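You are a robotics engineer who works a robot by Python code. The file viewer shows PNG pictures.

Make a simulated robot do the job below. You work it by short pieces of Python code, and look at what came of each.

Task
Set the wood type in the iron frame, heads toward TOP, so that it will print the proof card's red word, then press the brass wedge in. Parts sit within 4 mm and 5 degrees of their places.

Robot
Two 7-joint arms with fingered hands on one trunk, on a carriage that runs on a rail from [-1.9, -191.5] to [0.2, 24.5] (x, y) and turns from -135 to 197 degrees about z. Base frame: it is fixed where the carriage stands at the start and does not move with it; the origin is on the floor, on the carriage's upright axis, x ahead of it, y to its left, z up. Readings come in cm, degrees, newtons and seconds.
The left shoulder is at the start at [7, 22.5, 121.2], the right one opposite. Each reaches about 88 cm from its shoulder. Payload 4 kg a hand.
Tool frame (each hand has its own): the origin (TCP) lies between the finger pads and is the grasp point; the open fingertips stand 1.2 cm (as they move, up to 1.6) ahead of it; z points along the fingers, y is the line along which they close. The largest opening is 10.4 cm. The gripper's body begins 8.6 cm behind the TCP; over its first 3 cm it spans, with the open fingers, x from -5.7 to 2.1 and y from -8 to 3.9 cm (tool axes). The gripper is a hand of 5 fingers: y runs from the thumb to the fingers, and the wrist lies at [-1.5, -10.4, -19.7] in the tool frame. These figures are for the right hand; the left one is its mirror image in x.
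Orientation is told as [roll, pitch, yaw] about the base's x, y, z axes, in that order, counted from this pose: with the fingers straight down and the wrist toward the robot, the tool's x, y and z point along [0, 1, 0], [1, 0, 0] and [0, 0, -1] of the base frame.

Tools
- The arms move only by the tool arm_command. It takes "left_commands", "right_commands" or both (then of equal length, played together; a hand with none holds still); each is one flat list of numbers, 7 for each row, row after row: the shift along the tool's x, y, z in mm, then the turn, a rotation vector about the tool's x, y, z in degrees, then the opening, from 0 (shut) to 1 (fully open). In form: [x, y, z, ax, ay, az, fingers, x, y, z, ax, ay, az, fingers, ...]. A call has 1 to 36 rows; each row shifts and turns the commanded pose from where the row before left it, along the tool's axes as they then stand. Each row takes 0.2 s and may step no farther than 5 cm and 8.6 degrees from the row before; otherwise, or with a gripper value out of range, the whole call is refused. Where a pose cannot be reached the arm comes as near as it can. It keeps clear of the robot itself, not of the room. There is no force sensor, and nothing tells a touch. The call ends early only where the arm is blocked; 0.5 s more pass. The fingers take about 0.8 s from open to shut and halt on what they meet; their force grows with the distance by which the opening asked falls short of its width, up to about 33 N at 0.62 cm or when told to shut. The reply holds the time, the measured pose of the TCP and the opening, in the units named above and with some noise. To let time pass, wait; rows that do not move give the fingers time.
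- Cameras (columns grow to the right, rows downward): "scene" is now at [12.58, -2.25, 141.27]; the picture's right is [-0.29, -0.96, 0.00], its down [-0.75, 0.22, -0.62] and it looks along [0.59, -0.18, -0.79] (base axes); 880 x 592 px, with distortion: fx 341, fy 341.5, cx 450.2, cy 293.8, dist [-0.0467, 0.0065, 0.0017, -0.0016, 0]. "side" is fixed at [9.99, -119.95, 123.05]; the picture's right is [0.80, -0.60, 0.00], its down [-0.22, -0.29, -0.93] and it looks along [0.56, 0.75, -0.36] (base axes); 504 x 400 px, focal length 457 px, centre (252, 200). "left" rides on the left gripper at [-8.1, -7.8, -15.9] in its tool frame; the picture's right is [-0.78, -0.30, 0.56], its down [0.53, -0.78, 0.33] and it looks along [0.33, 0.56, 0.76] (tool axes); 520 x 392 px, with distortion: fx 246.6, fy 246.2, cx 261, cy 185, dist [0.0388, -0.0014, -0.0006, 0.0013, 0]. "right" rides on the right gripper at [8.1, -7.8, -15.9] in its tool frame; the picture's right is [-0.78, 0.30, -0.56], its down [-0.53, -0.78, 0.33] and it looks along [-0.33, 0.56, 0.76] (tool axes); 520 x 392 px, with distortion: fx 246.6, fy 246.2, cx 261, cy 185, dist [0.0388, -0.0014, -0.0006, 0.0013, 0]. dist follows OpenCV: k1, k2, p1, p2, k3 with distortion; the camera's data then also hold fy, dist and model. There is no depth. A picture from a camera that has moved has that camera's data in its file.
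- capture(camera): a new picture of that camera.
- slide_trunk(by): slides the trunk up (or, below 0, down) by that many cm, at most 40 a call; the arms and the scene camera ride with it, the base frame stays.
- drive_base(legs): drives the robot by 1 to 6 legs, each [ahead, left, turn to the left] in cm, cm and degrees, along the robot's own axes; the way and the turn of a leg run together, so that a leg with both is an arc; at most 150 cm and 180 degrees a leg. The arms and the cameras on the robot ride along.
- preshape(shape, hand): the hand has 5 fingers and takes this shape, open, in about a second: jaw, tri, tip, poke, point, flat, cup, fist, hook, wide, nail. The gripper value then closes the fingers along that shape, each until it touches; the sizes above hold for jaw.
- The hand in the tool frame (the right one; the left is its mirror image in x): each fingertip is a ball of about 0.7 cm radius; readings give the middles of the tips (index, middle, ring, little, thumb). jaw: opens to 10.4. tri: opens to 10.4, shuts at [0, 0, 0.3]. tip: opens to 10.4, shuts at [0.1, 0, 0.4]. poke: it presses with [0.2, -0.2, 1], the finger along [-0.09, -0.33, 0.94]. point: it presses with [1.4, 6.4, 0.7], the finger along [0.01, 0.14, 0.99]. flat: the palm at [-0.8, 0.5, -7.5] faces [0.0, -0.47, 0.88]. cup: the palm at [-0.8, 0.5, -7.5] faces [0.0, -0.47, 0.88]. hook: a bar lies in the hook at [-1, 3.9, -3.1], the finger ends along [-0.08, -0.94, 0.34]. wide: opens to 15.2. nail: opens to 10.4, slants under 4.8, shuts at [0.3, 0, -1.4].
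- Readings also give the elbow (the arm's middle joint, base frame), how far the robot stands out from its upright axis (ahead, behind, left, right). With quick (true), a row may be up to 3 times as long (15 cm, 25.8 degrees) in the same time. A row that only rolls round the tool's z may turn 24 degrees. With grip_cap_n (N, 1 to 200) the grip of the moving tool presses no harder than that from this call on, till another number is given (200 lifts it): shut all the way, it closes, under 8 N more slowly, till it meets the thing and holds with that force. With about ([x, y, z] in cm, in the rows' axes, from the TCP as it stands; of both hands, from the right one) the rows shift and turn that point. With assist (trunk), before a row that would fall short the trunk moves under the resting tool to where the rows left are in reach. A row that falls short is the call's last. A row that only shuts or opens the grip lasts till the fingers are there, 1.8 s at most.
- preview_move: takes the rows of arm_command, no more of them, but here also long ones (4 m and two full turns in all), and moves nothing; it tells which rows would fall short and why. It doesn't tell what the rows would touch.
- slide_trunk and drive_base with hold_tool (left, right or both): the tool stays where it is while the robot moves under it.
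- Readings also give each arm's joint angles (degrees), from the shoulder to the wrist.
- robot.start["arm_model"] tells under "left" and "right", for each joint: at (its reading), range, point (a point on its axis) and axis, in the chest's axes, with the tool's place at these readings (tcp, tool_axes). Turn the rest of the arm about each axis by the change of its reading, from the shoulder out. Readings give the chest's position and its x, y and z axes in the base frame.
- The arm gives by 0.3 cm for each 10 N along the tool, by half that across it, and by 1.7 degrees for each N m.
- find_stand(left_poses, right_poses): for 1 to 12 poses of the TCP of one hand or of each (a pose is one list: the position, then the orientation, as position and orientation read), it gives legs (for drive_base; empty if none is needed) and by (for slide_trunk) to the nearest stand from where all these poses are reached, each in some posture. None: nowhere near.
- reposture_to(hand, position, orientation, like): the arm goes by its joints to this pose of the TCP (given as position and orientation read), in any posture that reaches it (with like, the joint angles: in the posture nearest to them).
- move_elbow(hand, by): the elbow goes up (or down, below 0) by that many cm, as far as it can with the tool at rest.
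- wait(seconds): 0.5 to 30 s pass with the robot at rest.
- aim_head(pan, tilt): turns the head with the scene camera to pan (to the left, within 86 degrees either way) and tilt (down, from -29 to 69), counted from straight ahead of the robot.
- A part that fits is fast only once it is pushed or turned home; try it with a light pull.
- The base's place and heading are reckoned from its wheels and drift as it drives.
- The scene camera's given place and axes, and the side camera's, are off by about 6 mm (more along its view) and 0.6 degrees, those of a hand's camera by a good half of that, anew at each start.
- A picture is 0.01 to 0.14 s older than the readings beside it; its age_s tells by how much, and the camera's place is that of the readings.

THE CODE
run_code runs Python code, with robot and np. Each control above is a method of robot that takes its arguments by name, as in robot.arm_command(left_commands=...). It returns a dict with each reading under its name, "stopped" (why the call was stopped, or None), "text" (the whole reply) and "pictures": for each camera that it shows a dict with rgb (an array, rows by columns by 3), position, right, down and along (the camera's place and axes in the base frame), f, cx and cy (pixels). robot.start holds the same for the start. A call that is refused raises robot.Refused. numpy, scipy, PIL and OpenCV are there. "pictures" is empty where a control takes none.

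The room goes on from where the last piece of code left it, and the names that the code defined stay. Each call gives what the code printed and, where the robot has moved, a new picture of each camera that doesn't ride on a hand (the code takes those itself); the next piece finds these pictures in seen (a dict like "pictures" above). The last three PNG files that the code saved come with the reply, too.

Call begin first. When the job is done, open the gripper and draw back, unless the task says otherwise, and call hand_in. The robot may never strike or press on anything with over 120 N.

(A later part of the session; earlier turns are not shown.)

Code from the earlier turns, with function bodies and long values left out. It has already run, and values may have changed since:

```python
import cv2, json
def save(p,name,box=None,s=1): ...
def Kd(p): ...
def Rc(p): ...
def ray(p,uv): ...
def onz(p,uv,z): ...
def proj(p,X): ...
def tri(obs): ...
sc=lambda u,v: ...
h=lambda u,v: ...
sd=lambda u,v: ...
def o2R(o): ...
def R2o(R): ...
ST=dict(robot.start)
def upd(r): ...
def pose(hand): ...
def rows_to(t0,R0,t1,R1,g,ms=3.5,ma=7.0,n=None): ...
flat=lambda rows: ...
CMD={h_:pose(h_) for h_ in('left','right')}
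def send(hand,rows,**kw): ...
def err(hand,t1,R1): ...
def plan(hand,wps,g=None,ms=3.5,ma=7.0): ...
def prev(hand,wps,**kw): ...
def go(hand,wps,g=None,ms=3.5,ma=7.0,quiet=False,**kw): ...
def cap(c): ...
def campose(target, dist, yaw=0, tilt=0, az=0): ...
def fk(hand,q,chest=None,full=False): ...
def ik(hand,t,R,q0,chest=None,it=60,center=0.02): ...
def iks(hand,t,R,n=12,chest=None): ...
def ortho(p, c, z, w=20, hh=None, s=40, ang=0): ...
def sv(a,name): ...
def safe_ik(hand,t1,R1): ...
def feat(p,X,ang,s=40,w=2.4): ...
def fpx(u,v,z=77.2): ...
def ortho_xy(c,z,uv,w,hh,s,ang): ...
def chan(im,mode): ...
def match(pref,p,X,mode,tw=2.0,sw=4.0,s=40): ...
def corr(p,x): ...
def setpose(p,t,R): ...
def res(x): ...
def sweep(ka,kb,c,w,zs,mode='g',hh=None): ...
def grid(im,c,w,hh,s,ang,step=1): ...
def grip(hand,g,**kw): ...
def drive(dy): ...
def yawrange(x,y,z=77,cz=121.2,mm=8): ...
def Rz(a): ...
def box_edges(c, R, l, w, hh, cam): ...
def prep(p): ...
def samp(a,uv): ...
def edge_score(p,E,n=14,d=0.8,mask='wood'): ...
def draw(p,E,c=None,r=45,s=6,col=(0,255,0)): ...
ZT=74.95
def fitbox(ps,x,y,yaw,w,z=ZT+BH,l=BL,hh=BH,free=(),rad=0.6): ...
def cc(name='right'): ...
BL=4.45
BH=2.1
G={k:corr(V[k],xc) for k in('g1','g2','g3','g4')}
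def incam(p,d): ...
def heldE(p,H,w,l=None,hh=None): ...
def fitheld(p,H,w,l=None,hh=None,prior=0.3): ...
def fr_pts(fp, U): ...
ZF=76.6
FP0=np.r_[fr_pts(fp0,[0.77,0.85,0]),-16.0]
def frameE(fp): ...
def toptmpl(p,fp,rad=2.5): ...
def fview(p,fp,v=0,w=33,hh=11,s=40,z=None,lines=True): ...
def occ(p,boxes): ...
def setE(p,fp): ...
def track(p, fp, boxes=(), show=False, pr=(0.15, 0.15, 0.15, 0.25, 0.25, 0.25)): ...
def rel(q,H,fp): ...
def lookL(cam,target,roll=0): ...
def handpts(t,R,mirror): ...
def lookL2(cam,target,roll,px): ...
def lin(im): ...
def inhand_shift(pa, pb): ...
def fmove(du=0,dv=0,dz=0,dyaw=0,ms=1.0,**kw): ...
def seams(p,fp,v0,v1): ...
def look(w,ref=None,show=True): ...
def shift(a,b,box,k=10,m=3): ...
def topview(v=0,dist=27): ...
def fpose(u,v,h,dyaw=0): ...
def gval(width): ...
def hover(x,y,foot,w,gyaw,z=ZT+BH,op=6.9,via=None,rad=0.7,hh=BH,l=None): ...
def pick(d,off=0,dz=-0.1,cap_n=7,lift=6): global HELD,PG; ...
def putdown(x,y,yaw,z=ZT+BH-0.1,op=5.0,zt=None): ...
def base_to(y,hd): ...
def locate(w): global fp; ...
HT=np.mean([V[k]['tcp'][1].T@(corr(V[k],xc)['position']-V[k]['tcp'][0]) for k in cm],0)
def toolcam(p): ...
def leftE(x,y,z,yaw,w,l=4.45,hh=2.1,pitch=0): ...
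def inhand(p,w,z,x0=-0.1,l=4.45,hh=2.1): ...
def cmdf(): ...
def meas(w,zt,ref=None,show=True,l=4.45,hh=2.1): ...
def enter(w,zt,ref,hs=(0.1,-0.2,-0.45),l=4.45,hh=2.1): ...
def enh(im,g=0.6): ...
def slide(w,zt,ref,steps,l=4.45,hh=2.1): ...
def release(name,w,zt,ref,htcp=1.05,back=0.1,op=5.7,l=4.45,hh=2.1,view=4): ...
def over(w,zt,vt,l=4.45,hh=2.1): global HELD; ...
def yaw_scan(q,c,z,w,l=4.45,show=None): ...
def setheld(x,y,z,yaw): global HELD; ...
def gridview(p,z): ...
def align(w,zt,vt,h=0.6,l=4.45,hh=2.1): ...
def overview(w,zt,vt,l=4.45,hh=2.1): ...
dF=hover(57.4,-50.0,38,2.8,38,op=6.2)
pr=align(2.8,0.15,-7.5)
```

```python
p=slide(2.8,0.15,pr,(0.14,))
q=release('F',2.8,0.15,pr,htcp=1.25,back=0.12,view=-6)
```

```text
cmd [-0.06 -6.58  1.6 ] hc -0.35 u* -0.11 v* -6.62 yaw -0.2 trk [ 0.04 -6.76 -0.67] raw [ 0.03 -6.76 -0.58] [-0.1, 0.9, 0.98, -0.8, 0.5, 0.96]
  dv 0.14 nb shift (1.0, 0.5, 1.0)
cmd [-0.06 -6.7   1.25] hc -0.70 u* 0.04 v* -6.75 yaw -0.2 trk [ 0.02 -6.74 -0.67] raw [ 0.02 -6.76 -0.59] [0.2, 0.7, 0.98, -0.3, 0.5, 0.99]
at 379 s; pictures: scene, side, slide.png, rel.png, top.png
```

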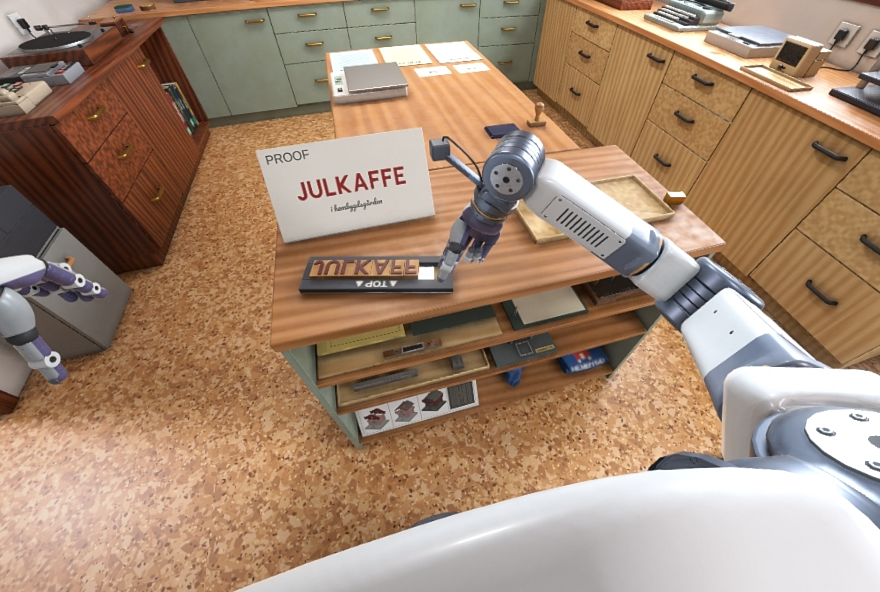

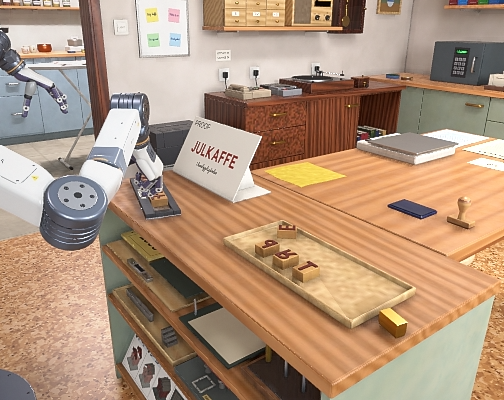

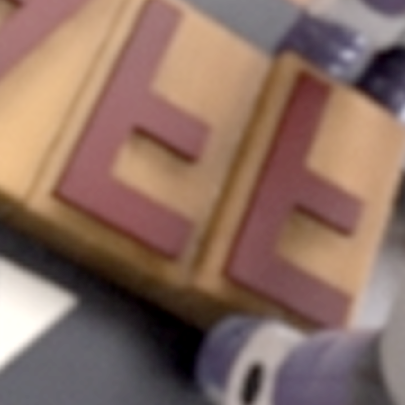

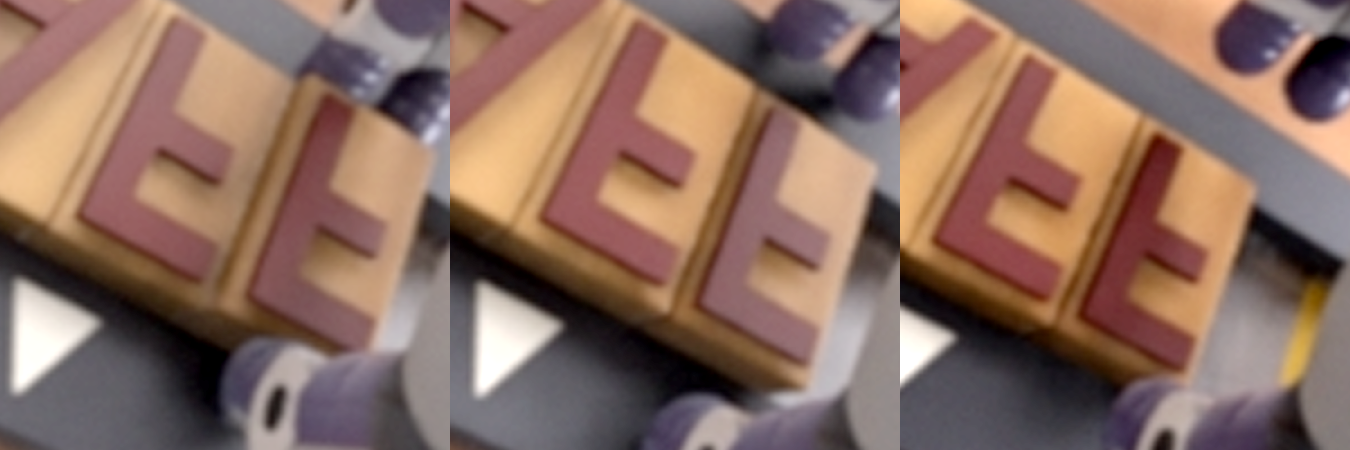

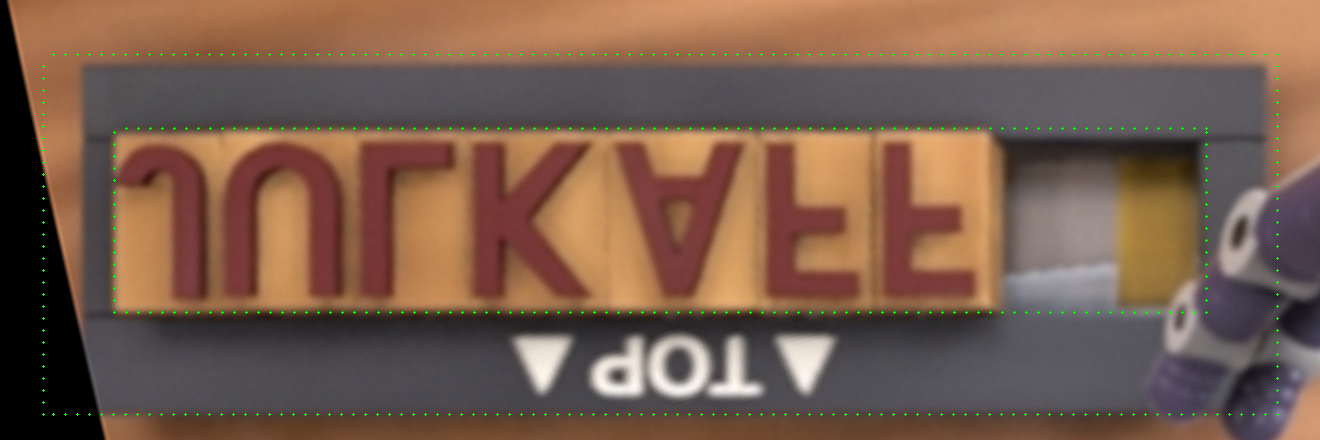

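```python
SET=[('J',12.3,2.7),('U',9.25,3.4),('L',6.17,2.75),('K',3.04,3.52),('A',-0.6,3.78),('F',-3.93,2.88),('F',-6.83,2.9)]
go('right',[([56,-32,91],[0,0,0])],quiet=True)
r=upd(robot.move_elbow(hand='right',by=6))
base_to(-33,20)
go('right',[([68,-48,88],[0,0,30])],quiet=True);e0=cc()
dE=hover(76.6,-46.4,138,2.9,48,z=77.45,op=4.6,rad=0.8)
e1=cc()
sv(np.hstack([ortho(x,[77,-45],z,10,10,45) for x,z in((e0,76.5),(e1,76.5),(G['g1'],76.5))]),'a.png')
```

```text
base [-0.72, -33.11, 19.7] R [62.15, -41.13, 90.67] [0.0, 0.2, 19.6] L [29.94, 14.81, 96.18]
{'x': 76.263, 'y': -46.611, 'yaw': 138.236, 'w': 2.9, 'z': 77.45, 'l': 4.45, 'hh': 2.1} {'x': 76.329, 'y': -46.615, 'yaw': 137.482, 'w': 2.9, 'z': 77.45, 'l': 4.45, 'hh': 2.1} [69.5, 54.3, -69.8, 66.6, 91.3, -53.7, -22.9]
at 390 s; pictures: scene, side, hover.png, a.png
```

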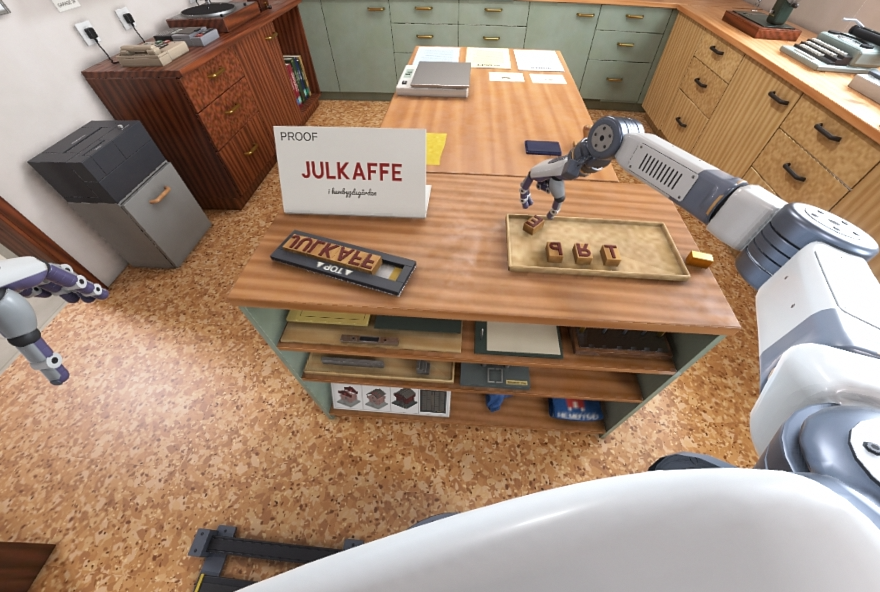

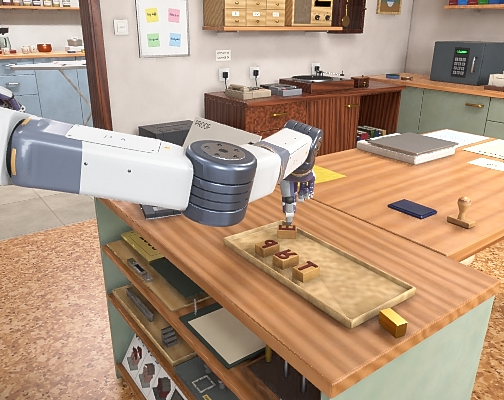

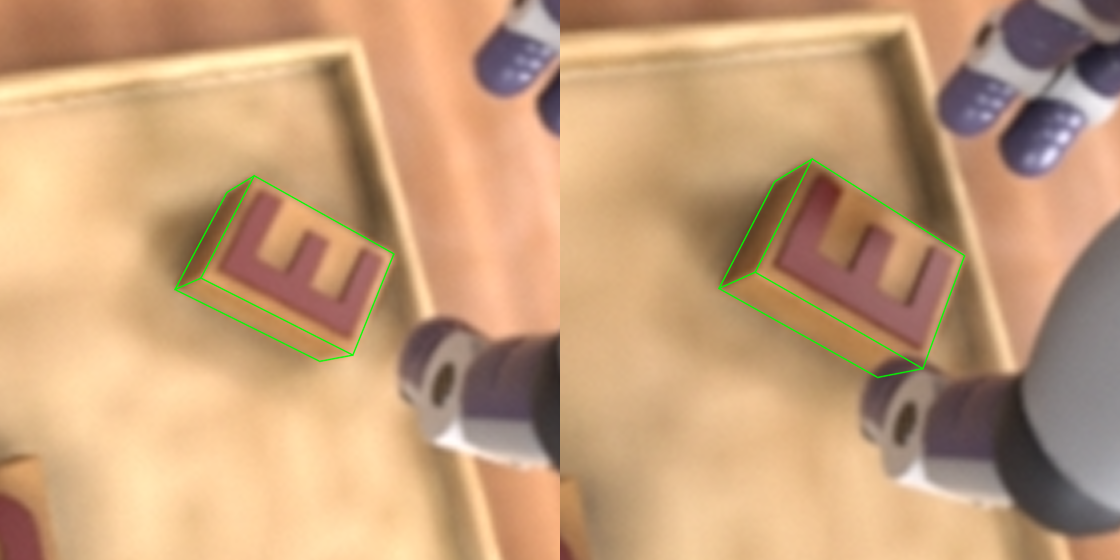

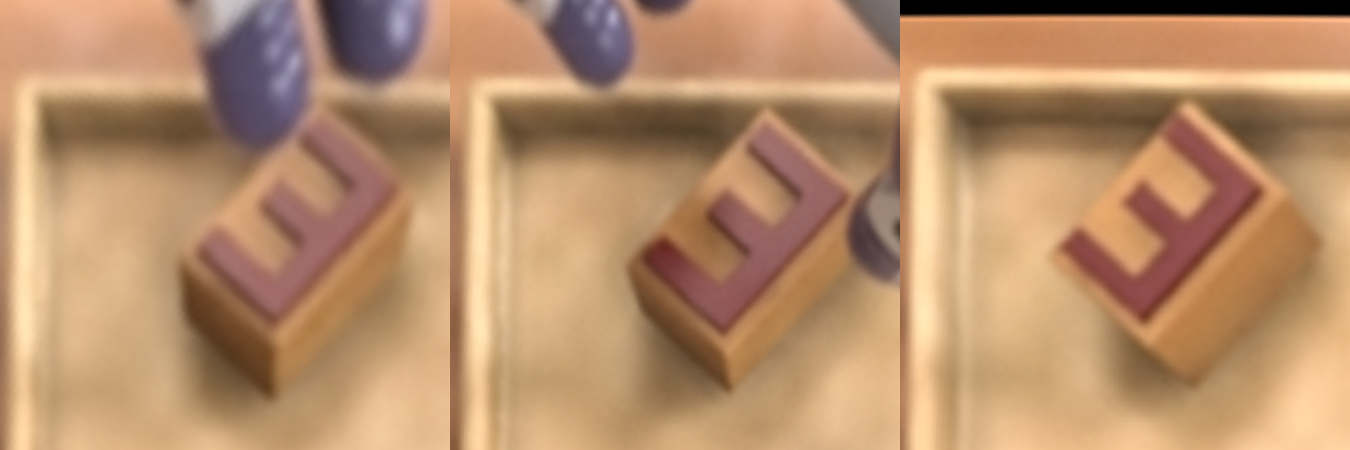

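```python
d=dict(dE);d['x']+=0.2*np.cos(np.radians(138));d['y']+=0.2*np.sin(np.radians(138))
gy=pick(d,off=-90,dz=-0.2,lift=9)
go('right',[([60,-48,87],[0,0,10])],ms=2.5,ma=6,quiet=True)
base_to(-4,0)
go('right',[([63,-33,85],[0,0,-20])],ms=2.5,ma=6,quiet=True)
p=putdown(64,-33,-85,z=ZT+BH-0.2,op=5.0)
dE2,im=fitbox(p,64,-33,5,2.9,l=BL);print(dE2);sv(im[0],'a.png')
dE=hover(dE2['x'],dE2['y'],dE2['yaw'],2.9,dE2['yaw'],op=6.4)
```

```text
grip 2.58 [[0.88, 1.79, 0.33], [-0.96, 1.81, 0.38], [-0.03, -2.17, 0.28]] {'x': 76.379, 'y': -46.62, 'yaw': 140.699, 'w': 2.9, 'z': 77.45, 'l': 4.45, 'hh': 2.1}
incam [-0.15  3.39 19.06] shift [0.2, 0.3, 0.97, 0.0, 0.0, 0.99] 2.55
base [0.03, -4.78, -0.1] R [51.75, -38.98, 86.9] [0.0, 0.1, -9.8] L [44.94, 30.4, 96.27]
{'x': 64.187, 'y': -32.685, 'yaw': 5.733, 'w': 2.9, 'z': 77.05, 'l': 4.45, 'hh': 2.1}
{'x': 64.115, 'y': -32.766, 'yaw': 6.125, 'w': 2.9, 'z': 77.05, 'l': 4.45, 'hh': 2.1} {'x': 64.264, 'y': -32.812, 'yaw': 5.677, 'w': 2.9, 'z': 77.05, 'l': 4.45, 'hh': 2.1} [80.2, 54.5, -90.3, 92.4, 60.1, -51.7, 42.0]
at 417 s; pictures: scene, side, pick.png, a.png, hover.png
```

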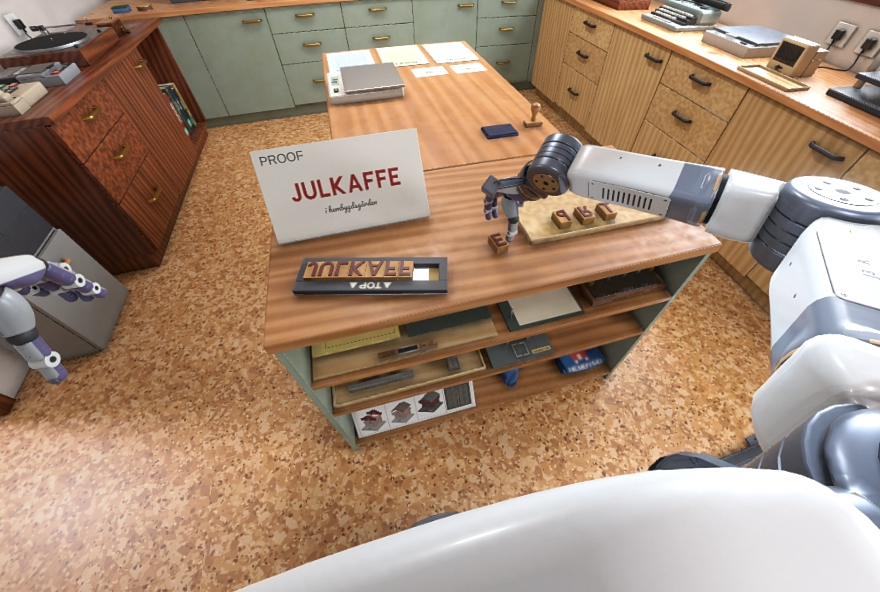

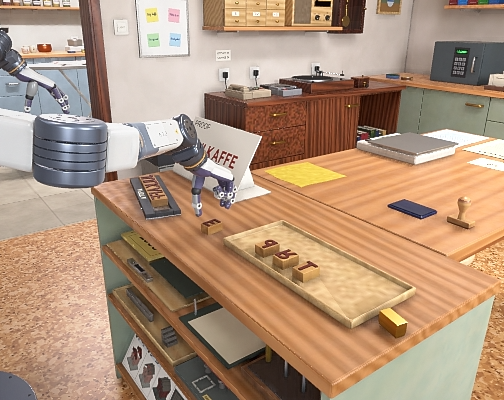

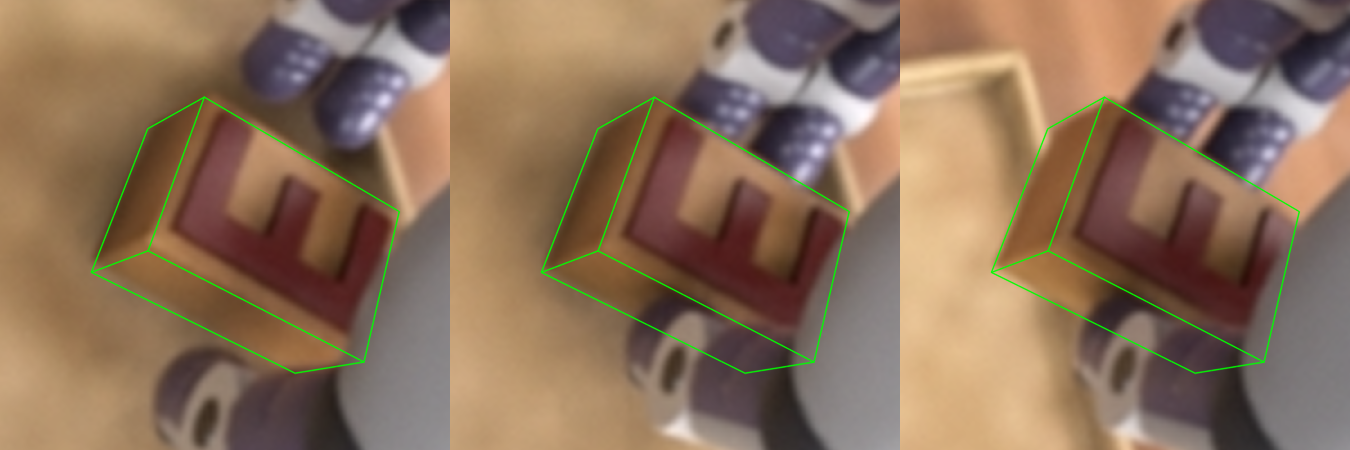

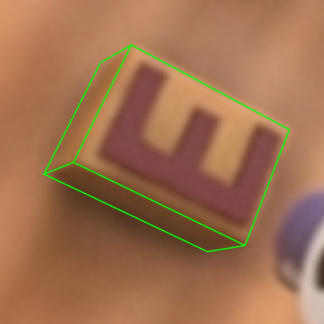

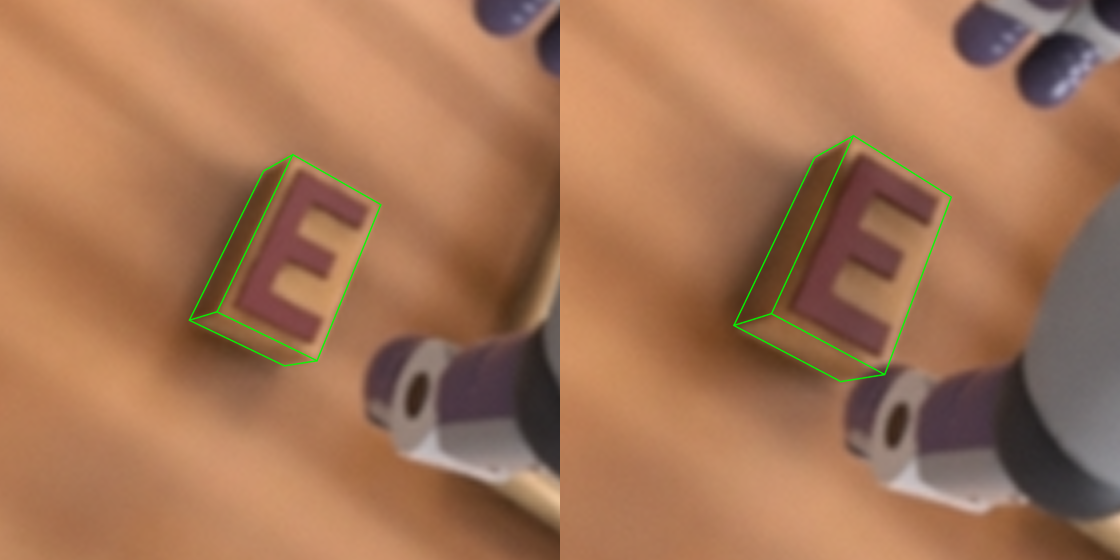

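```python
gy=pick(dE,dz=-0.03,lift=8)
p,f0=locate(2.9)
fp=np.r_[(f0[:2]+FP0[:2])/2,ZF,-16.0]
v,yc,ys=overview(2.9,0.1,-9.0);print(ST['right_joint angles'])
```

```text
grip 3.98 [[0.94, 2.53, 0.36], [-0.87, 2.7, 0.3], [0.02, -2.92, 0.37]] {'x': 64.283, 'y': -32.729, 'yaw': 6.433, 'w': 2.9, 'z': 77.05, 'l': 4.45, 'hh': 2.1}
incam [-0.34  3.33 19.07] shift [0.1, -0.1, 0.99, 0.0, -0.1, 0.99] 4.05
label [ 62.64  -4.3   76.6  -16.  ] 0.9372294545173645
in hand [0.11 0.19 0.1  0.34] finger centre -0.15 grasp shift [-0.4, -0.2, 0.97, -0.8, -0.5, 0.96]
yaw scan -1.25
[81.4, 31.8, -93.6, 101.8, 43.6, -82.6, 91.2]
at 427 s; pictures: scene, side, pick.png, inhand.png
```

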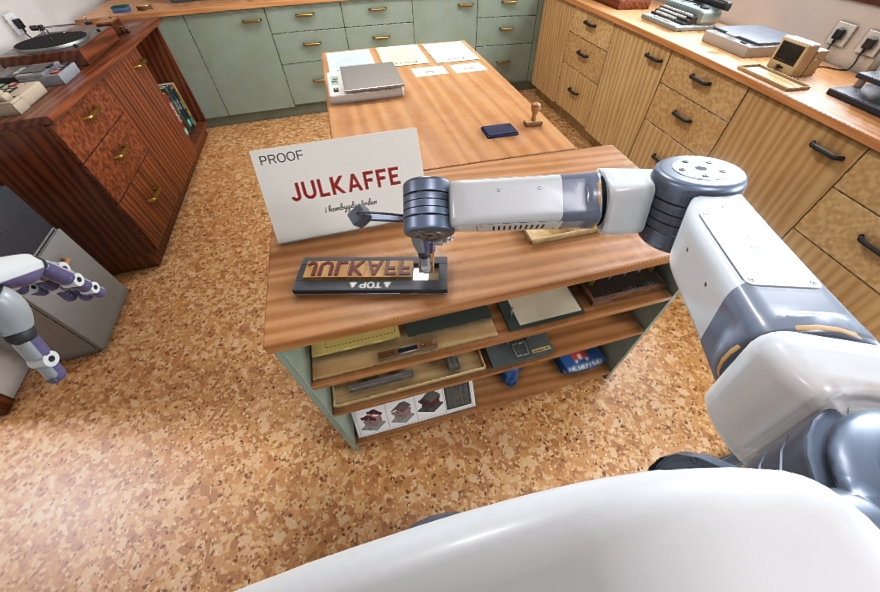

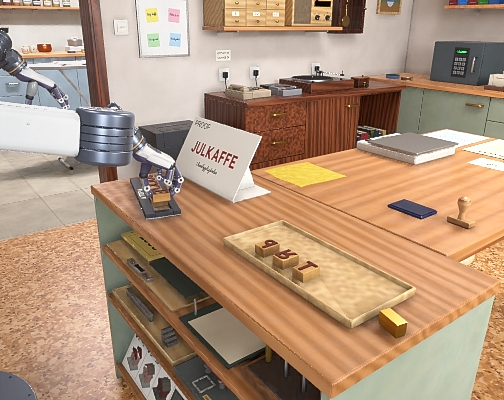

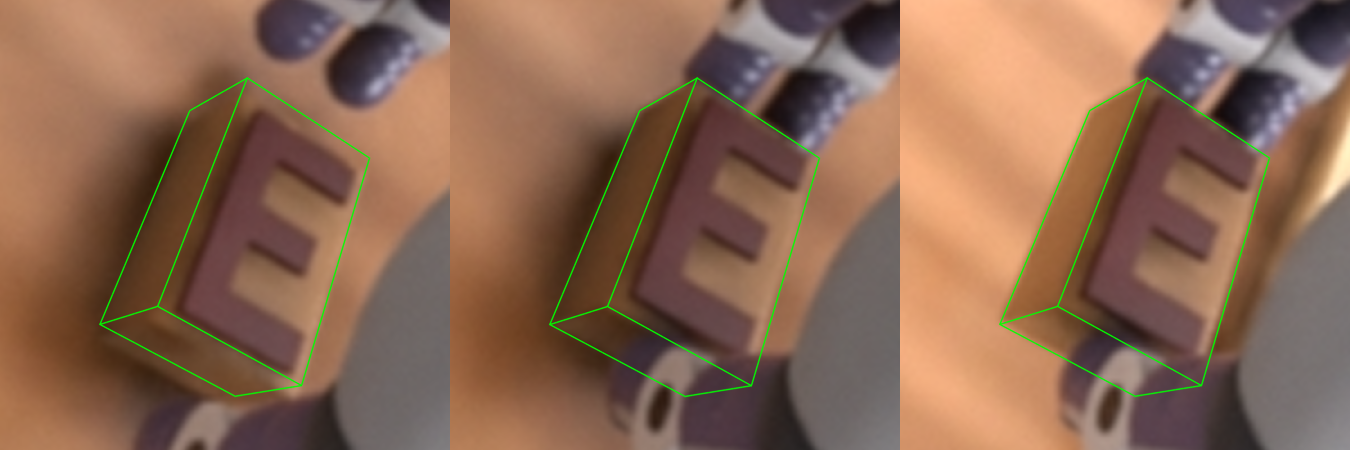

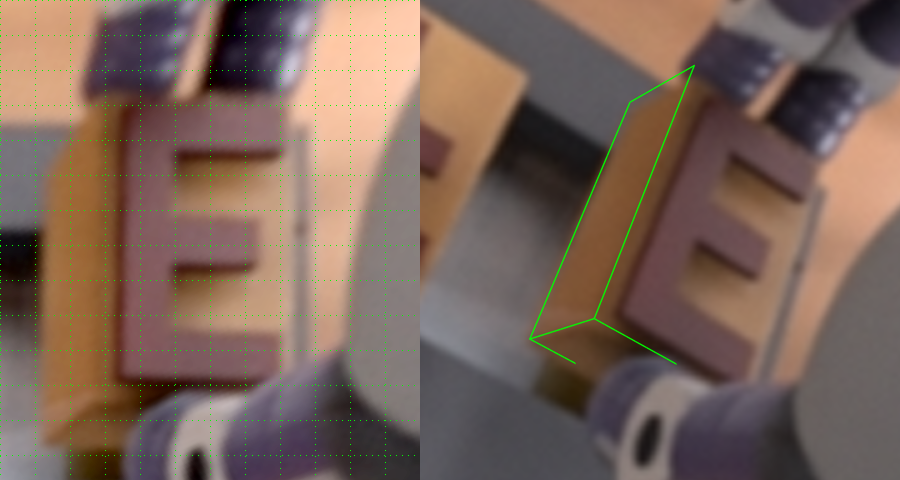

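```python
setheld(-0.01,0.14,0.04,-0.7)
pr=align(2.9,0.04,-10.5)
p,vs=enter(2.9,0.04,pr,hs=(0.1,-0.2,-0.5))
```

```text
cmd [ -0.   -10.5    2.66] hc 0.60 u* 0.03 v* -10.16 yaw -0.9 trk [ -0.01 -10.12   0.69] raw [  0.06 -10.2    0.84] 
cmd [ -0.1  -10.84   2.66] hc 0.60 u* -0.05 v* -10.55 yaw -0.1 trk [ -0.09 -10.51   0.69] raw [ -0.05 -10.54   0.72] 
cmd [ -0.1  -10.84   2.16] hc 0.10 u* -0.07 v* -10.52 yaw -0.1 trk [ -0.06 -10.52   0.09] raw [  0.05 -10.45   0.2 ] [0.0, -0.4, 0.99, -0.1, -0.7, 0.99]
cmd [ -0.1  -10.84   1.86] hc -0.20 u* -0.06 v* -10.54 yaw -0.2 trk [ -0.08 -10.52  -0.18] raw [  0.04 -10.5   -0.07] [0.0, -0.3, 0.99, -0.1, -0.6, 0.99]
cmd [ -0.1  -10.84   1.56] hc -0.50 u* -0.17 v* -10.60 yaw -0.1 trk [ -0.16 -10.6   -0.52] raw [ -0.12 -10.54  -0.41] [0.1, -0.5, 0.99, -0.1, -0.9, 0.99]
at 431 s; pictures: scene, side, enter.png
```

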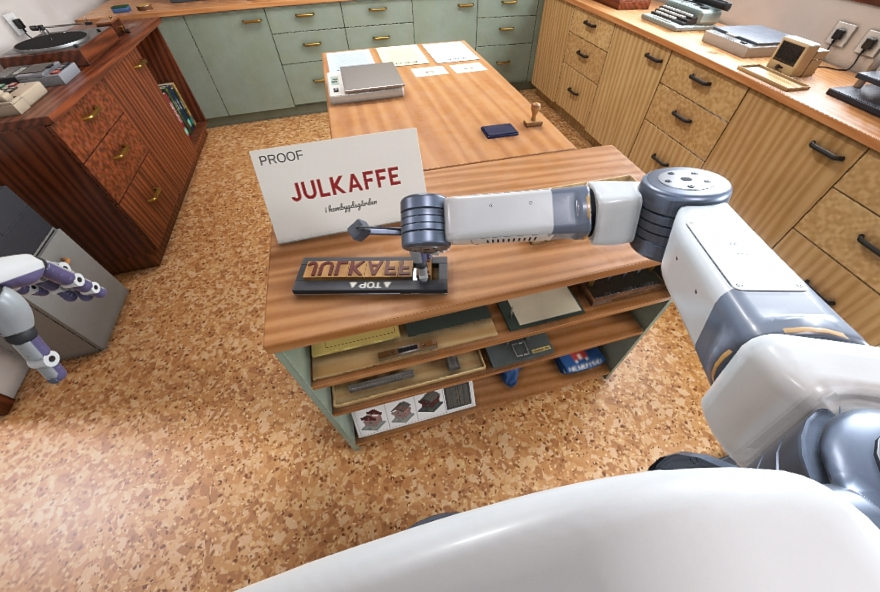

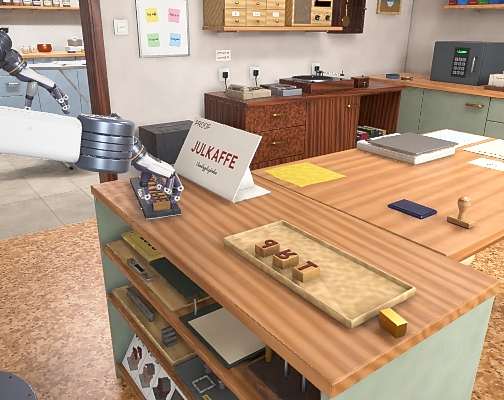

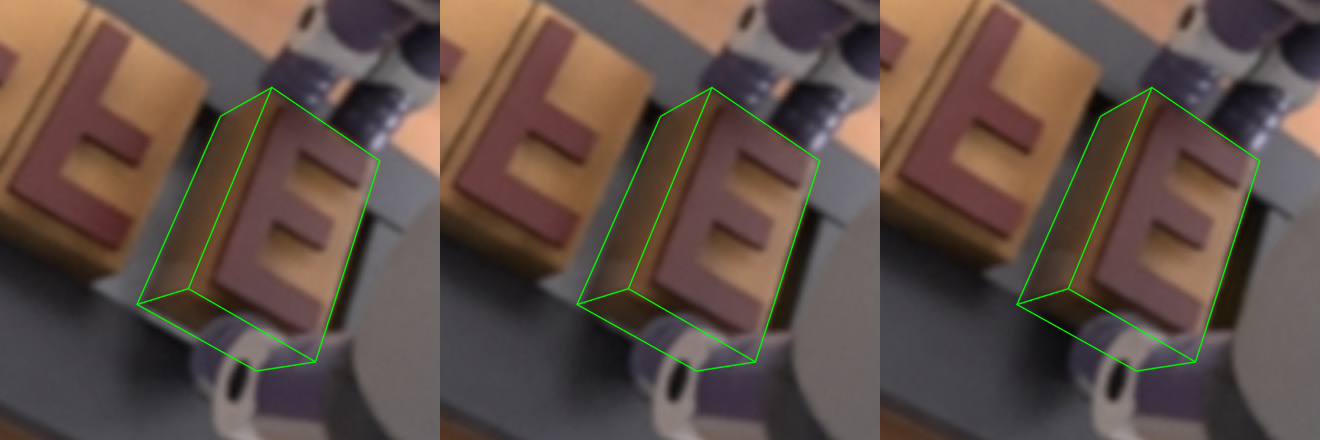

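```python
fmove(dz=-0.15,du=0.05,quiet=True)
p=slide(2.9,0.04,pr,(0.6,0.2,0.15,0.14))
```

```text
cmd [ -0.05 -10.24   1.41] hc -0.65 u* -0.10 v* -9.94 yaw -0.1 trk [-0.05 -9.99 -0.76] raw [ 0.07 -9.96 -0.69] [-0.3, -0.3, 0.97, -0.7, -0.9, 0.99]
  dv 0.6 nb shift (6.399999999999999, 3.5, 0.99)
cmd [ -0.05 -10.04   1.41] hc -0.65 u* -0.11 v* -9.72 yaw -0.1 trk [-0.05 -9.78 -0.77] raw [ 0.04 -9.73 -0.71] [-0.3, -0.2, 0.97, -0.8, -0.8, 0.97]
  dv 0.2 nb shift (2.6999999999999993, 1.5, 0.99)
cmd [-0.05 -9.89  1.41] hc -0.65 u* -0.10 v* -9.59 yaw -0.1 trk [-0.06 -9.62 -0.73] raw [ 0.06 -9.59 -0.55] [-0.1, -0.1, 0.97, -0.5, -0.8, 0.98]
  dv 0.15 nb shift (1.1999999999999993, 0.9000000000000004, 0.98)
cmd [-0.05 -9.75  1.41] hc -0.65 u* -0.07 v* -9.52 yaw -0.3 trk [-0.05 -9.54 -0.69] raw [-0.03 -9.54 -0.62] [0.5, 0.3, 0.97, 0.3, -0.3, 0.98]
  dv 0.14 nb shift (0.5999999999999996, 0.8000000000000007, 0.99)
at 434 s; pictures: scene, side, slide.png
```

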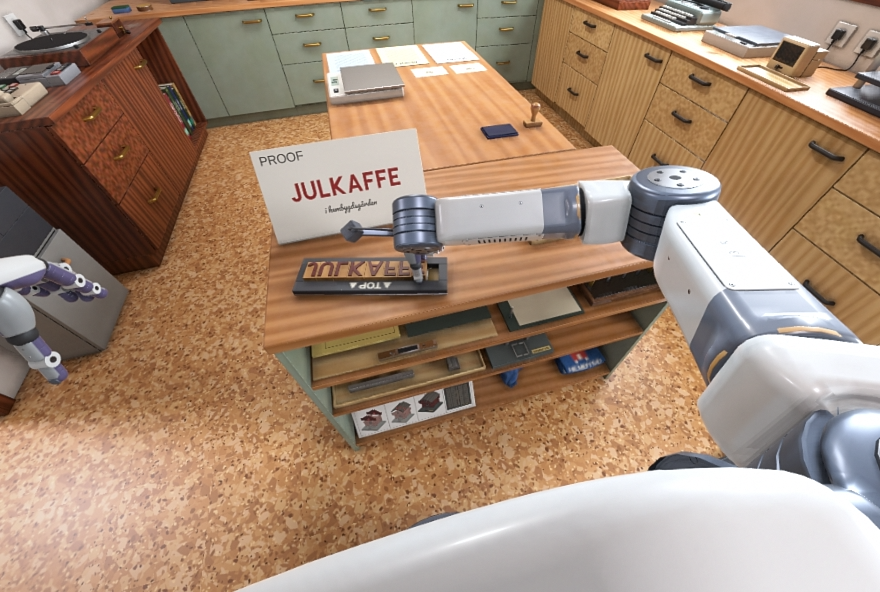

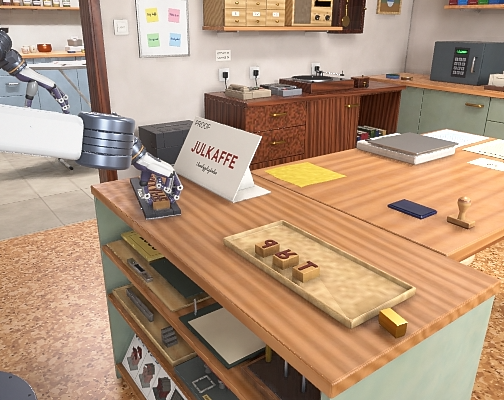

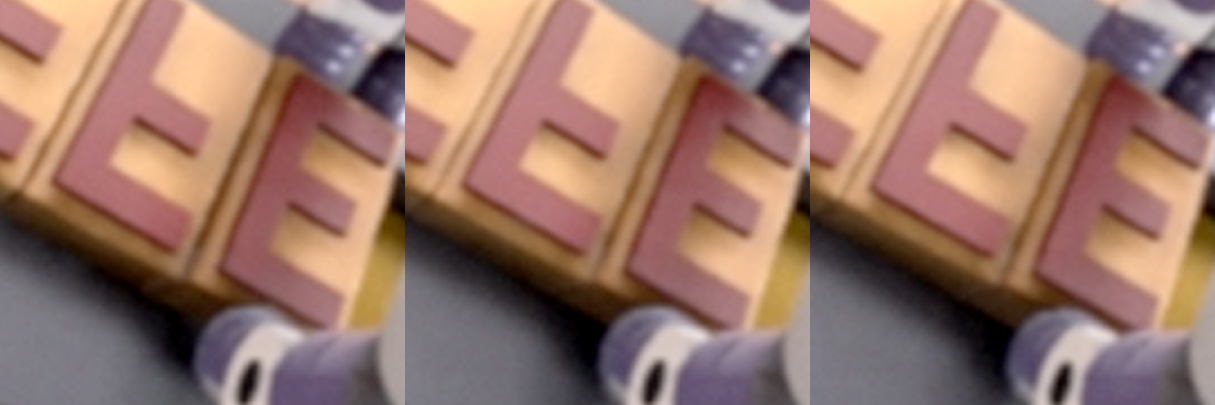

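```python
q=release('E',2.9,0.04,pr,htcp=1.2,back=0.15,view=-6)
t1,R1=campose(fr_pts(fp,[-6,-13,0]),24,-16,20,74+0)
t1,R1=campose(fr_pts(fp,[-5,-17,0]),25,-45)
go('right',[(t1,R1)],quiet=True);pg=cc();qg=track(pg,fp,show=True)
print(Rz(fp[3]).T@(qg['position']-fp[:3]))
sv(np.hstack([fview(qg,fp,v=-11,w=10,hh=10,s=65,z=z) for z in(76.6,77.5)]),'slide.png')
```

```text
cmd [-0.05 -9.9   1.2 ] hc -0.86 u* 0.01 v* -9.59 yaw -0.1 trk [-0.04 -9.55 -0.75] raw [-0.01 -9.53 -0.67] [0.6, 1.0, 0.97, 0.0, 0.2, 0.97]
track [-0.02 -0.11  0.11 -0.49  0.1   0.05] {np.str_('if'): (4, 0.91), np.str_('ir'): (9, 0.11), np.str_('o'): (47, -0.1), np.str_('in'): (4, -0.99)} 3
[ -5.21 -16.56  25.33]
at 441 s; pictures: scene, side, rel.png, top.png, slide.png
```

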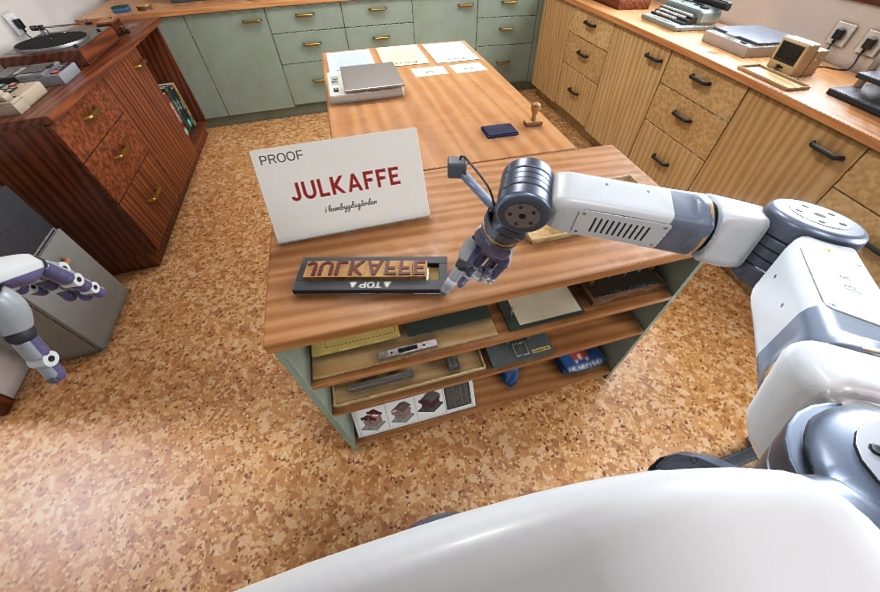

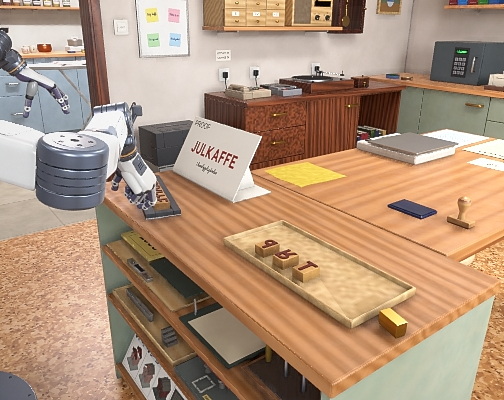

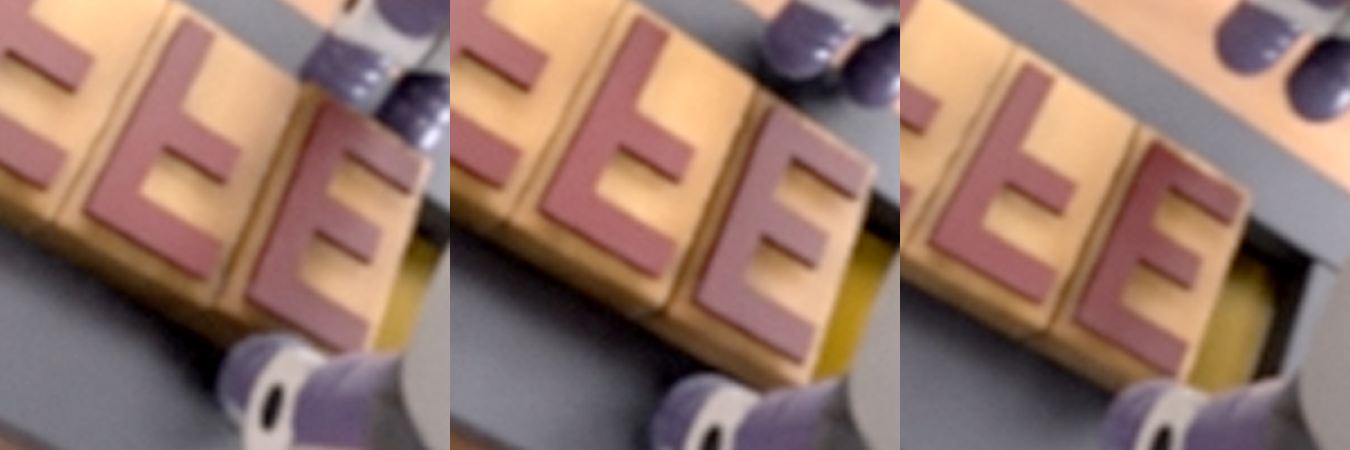

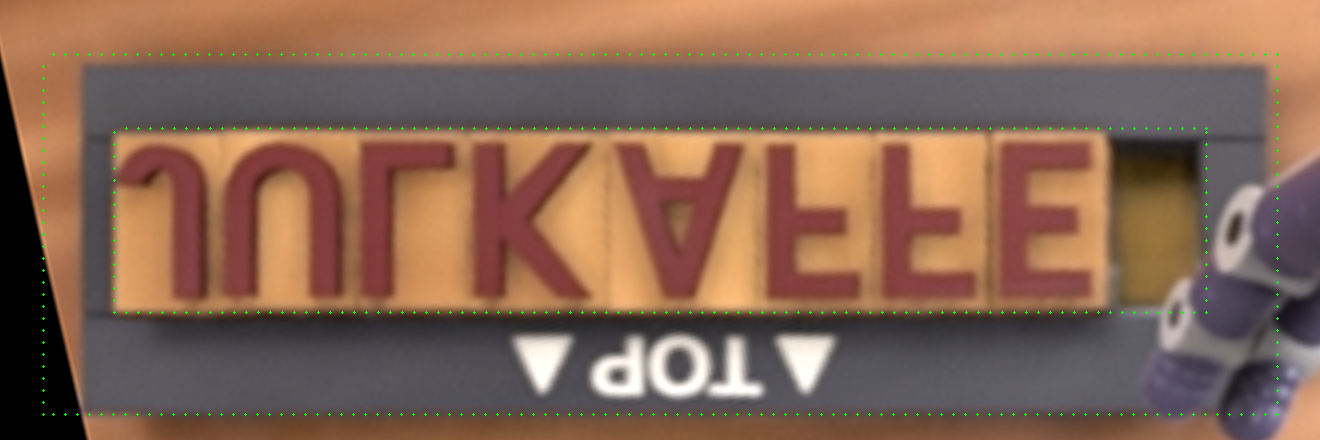

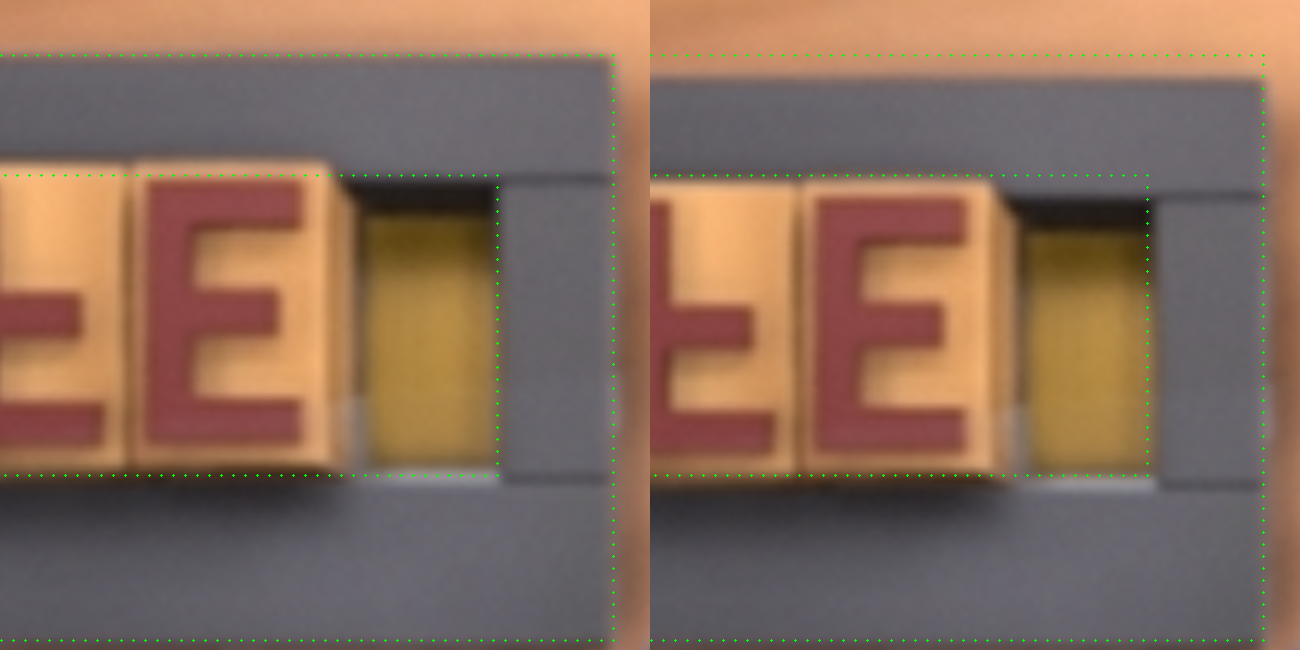

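```python
go('right',[([56,-25,91],[0,0,0])],quiet=True)
base_to(-62,10)
Wc=np.array([67.6,-83.2,76.0])
def ypose(t,yaw,pitch,roll=0): return (np.array(t,float),Rz(yaw)@o2R([roll,pitch,0]))
WV=[]
# camera on the wedge's long axis, beyond the table's end
for yaw,el,dist in((95,40,25),(100,25,26)):
    t1,R1=campose(Wc+[0,0,4.5],dist,yaw,90-el,75.6)
    tips=t1+np.array(ST['right_fingertips'])@R1.T
    print(t1,R2o(R1),tips[:,2],safe_ik('right',t1,R1))
```

```text
base [-0.7, -60.82, 10.8] R [58.31, -70.06, 91.2] [0.0, -0.3, 11.1] L [36.71, -18.12, 96.06]
[ 68.7  -90.09  82.42] [  0.71 -11.09 100.74] [82.74 82.72 87.67 88.26 81.45] (np.False_, array([  78.3 ,   32.58,  -50.95,    6.96,   99.56, -104.75, -113.19]), np.float64(0.6187056113103254), np.float64(4.9581119495512835))
[ 68.6  -91.2   81.31] [ -9.8  -22.76 106.06] [82.19 82.46 86.45 87.17 79.65] (np.False_, array([  75.65,   34.33,  -42.71,    2.  ,  103.46, -107.24, -126.58]), np.float64(1.4920491800537499), np.float64(0.0))
at 448 s; pictures: scene, side
```

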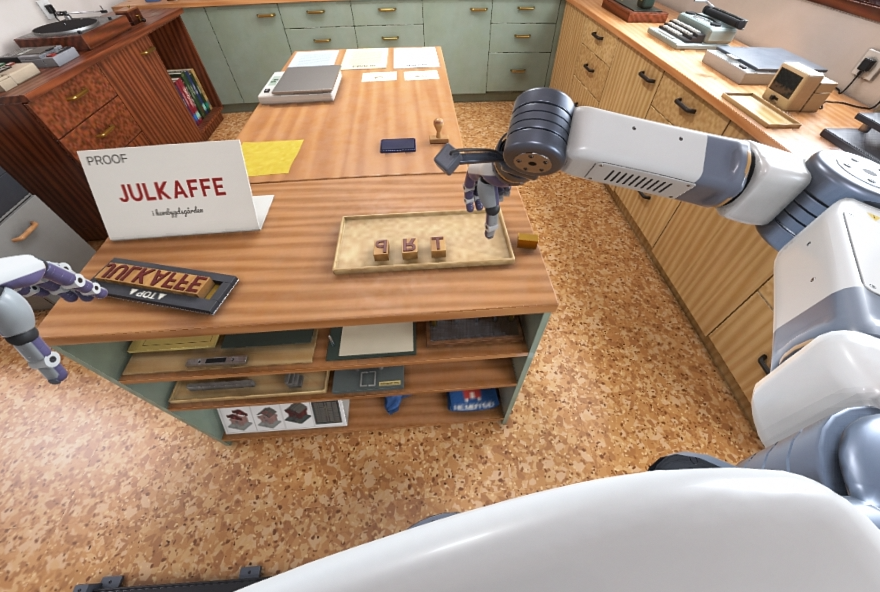

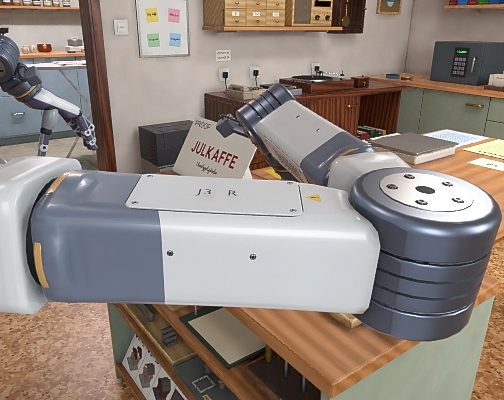

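```python
s=cap('scene');print([onz(s,uv,0) for uv in((622,205),(680,305),(745,400))])
base_to(-76,20)
def tpose_for_cam(cam,R): return (np.array(cam)-R@HT,R)
ax=np.array([np.cos(np.radians(75.6)),np.sin(np.radians(75.6)),0])
poses=[tpose_for_cam(Wc-ax*22+[0,0,17.5],Rz(80)@o2R([0,-8,0])),tpose_for_cam(Wc-ax*23+[0,0,11],Rz(80)@o2R([0,-28,0]))]
for t1,R1 in poses: print(t1,R2o(R1),(t1+np.array(ST['right_fingertips'])@R1.T),safe_ik('right',t1,R1))
print(prev('right',[([64,-98,90],[0,0,45]),(poses[0][0]+[0,0,6],poses[0][1])]+poses))
```

```text
[array([ 172.95, -184.24,    0.  ]), array([  95.91, -180.47,    0.  ]), array([  48.26, -183.22,    0.  ])]
base [-0.82, -75.92, 19.8] R [58.86, -75.97, 91.33] [0.0, -0.1, 20.1] L [29.57, -27.9, 96.14]
[ 71.82 -96.04  78.96] [ 0. -8. 80.] [[ 71.55 -92.36  79.07]
 [ 73.33 -92.77  79.08]
 [ 74.02 -97.88  84.32]
 [ 75.14 -98.26  84.93]
 [ 71.25 -99.6   78.18]] (np.True_, array([ 56.77,  55.58, -50.76,  54.06, 112.31, -72.8 , -75.27]), np.float64(5.317214951750687e-14), np.float64(42.19829741951848))
[ 72.33 -92.71  76.77] [  0. -28.  80.] [[ 72.01 -89.27  78.09]
 [ 73.8  -89.69  78.06]
 [ 74.22 -96.27  81.32]
 [ 75.31 -96.84  81.83]
 [ 71.84 -95.79  74.8 ]] (np.True_, array([ 44.16,  45.08, -23.95,  43.85, 113.71, -77.84, -88.59]), np.float64(3.4809342861069267e-14), np.float64(37.162461746161696))
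every row is in reach
right fingertips at the last pose, as now bent (base frame): [[72.0, -89.2, 78.1], [73.8, -89.6, 78.0], [74.2, -96.3, 81.3], [75.4, -96.9, 81.7], [71.8, -95.8, 74.7]]
at 451 s; pictures: scene, side
```

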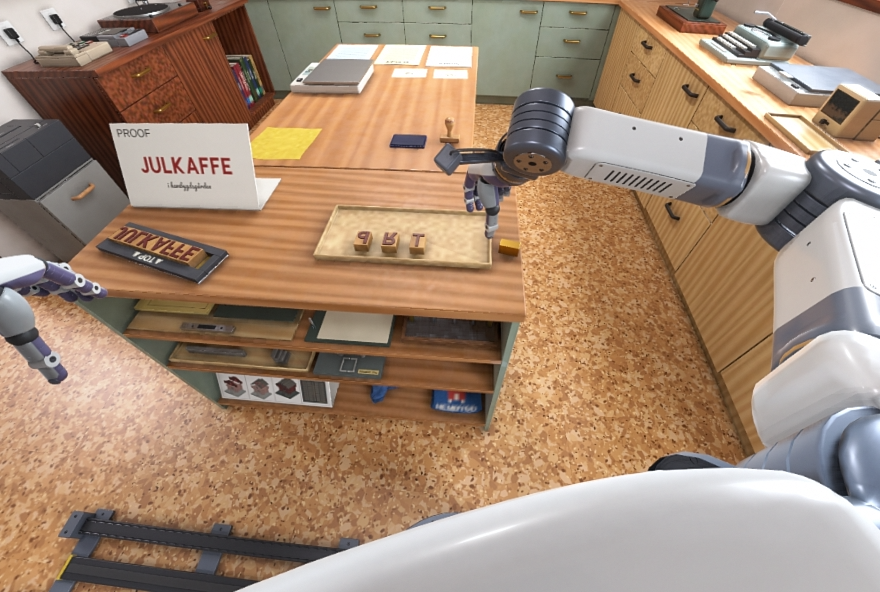

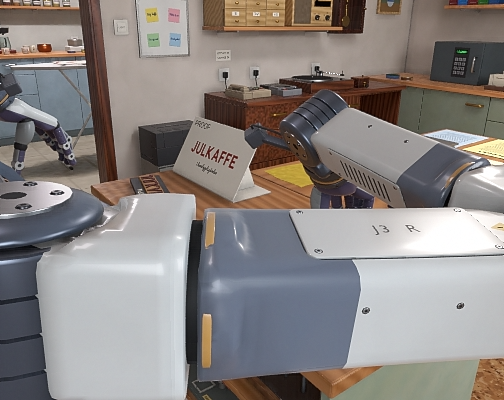

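```python
go('right',[([64,-98,90],[0,0,45]),(poses[0][0]+[0,0,6],poses[0][1]),poses[0]],ms=2.5,ma=6,quiet=True);w4=cc()
go('right',[poses[1]],ms=1.5,ma=5,quiet=True);w5=cc()
go('right',[poses[0],(poses[0][0]+[0,0,8],poses[0][1])],ms=2.5,ma=5,quiet=True)
def vview(p,c,axis,w=6,hh=6,s=100):
    # rectified view onto a vertical plane through c whose normal is axis
    rt=np.cross(axis,[0,0,1]);u,v=np.meshgrid((np.arange(w*s)-w*s/2)/s,(hh*s/2-np.arange(hh*s))/s)
    X=np.array(c)+u[...,None]*rt+v[...,None]*np.array([0,0,1.]);uv=proj(p,X.reshape(-1,3)).reshape(hh*s,w*s,2).astype('f4')
    im=cv2.remap(p['rgb'],uv[...,0],uv[...,1],cv2.INTER_CUBIC)
    for x in range(0,w*s,s//2): im[::8,x]=(0,255,0)
    for y in range(0,hh*s,s//2): im[y,::8]=(0,255,0)
    return im
sv(np.hstack([vview(x,Wc-ax*2.15,ax) for x in(w4,w5)]),'a.png')
sv(np.hstack([draw(x,[],c=proj(x,Wc)[0],r=35,s=8) for x in(w4,w5)]),'b.png')
```

```text
at 459 s; pictures: scene, side, a.png, b.png
```

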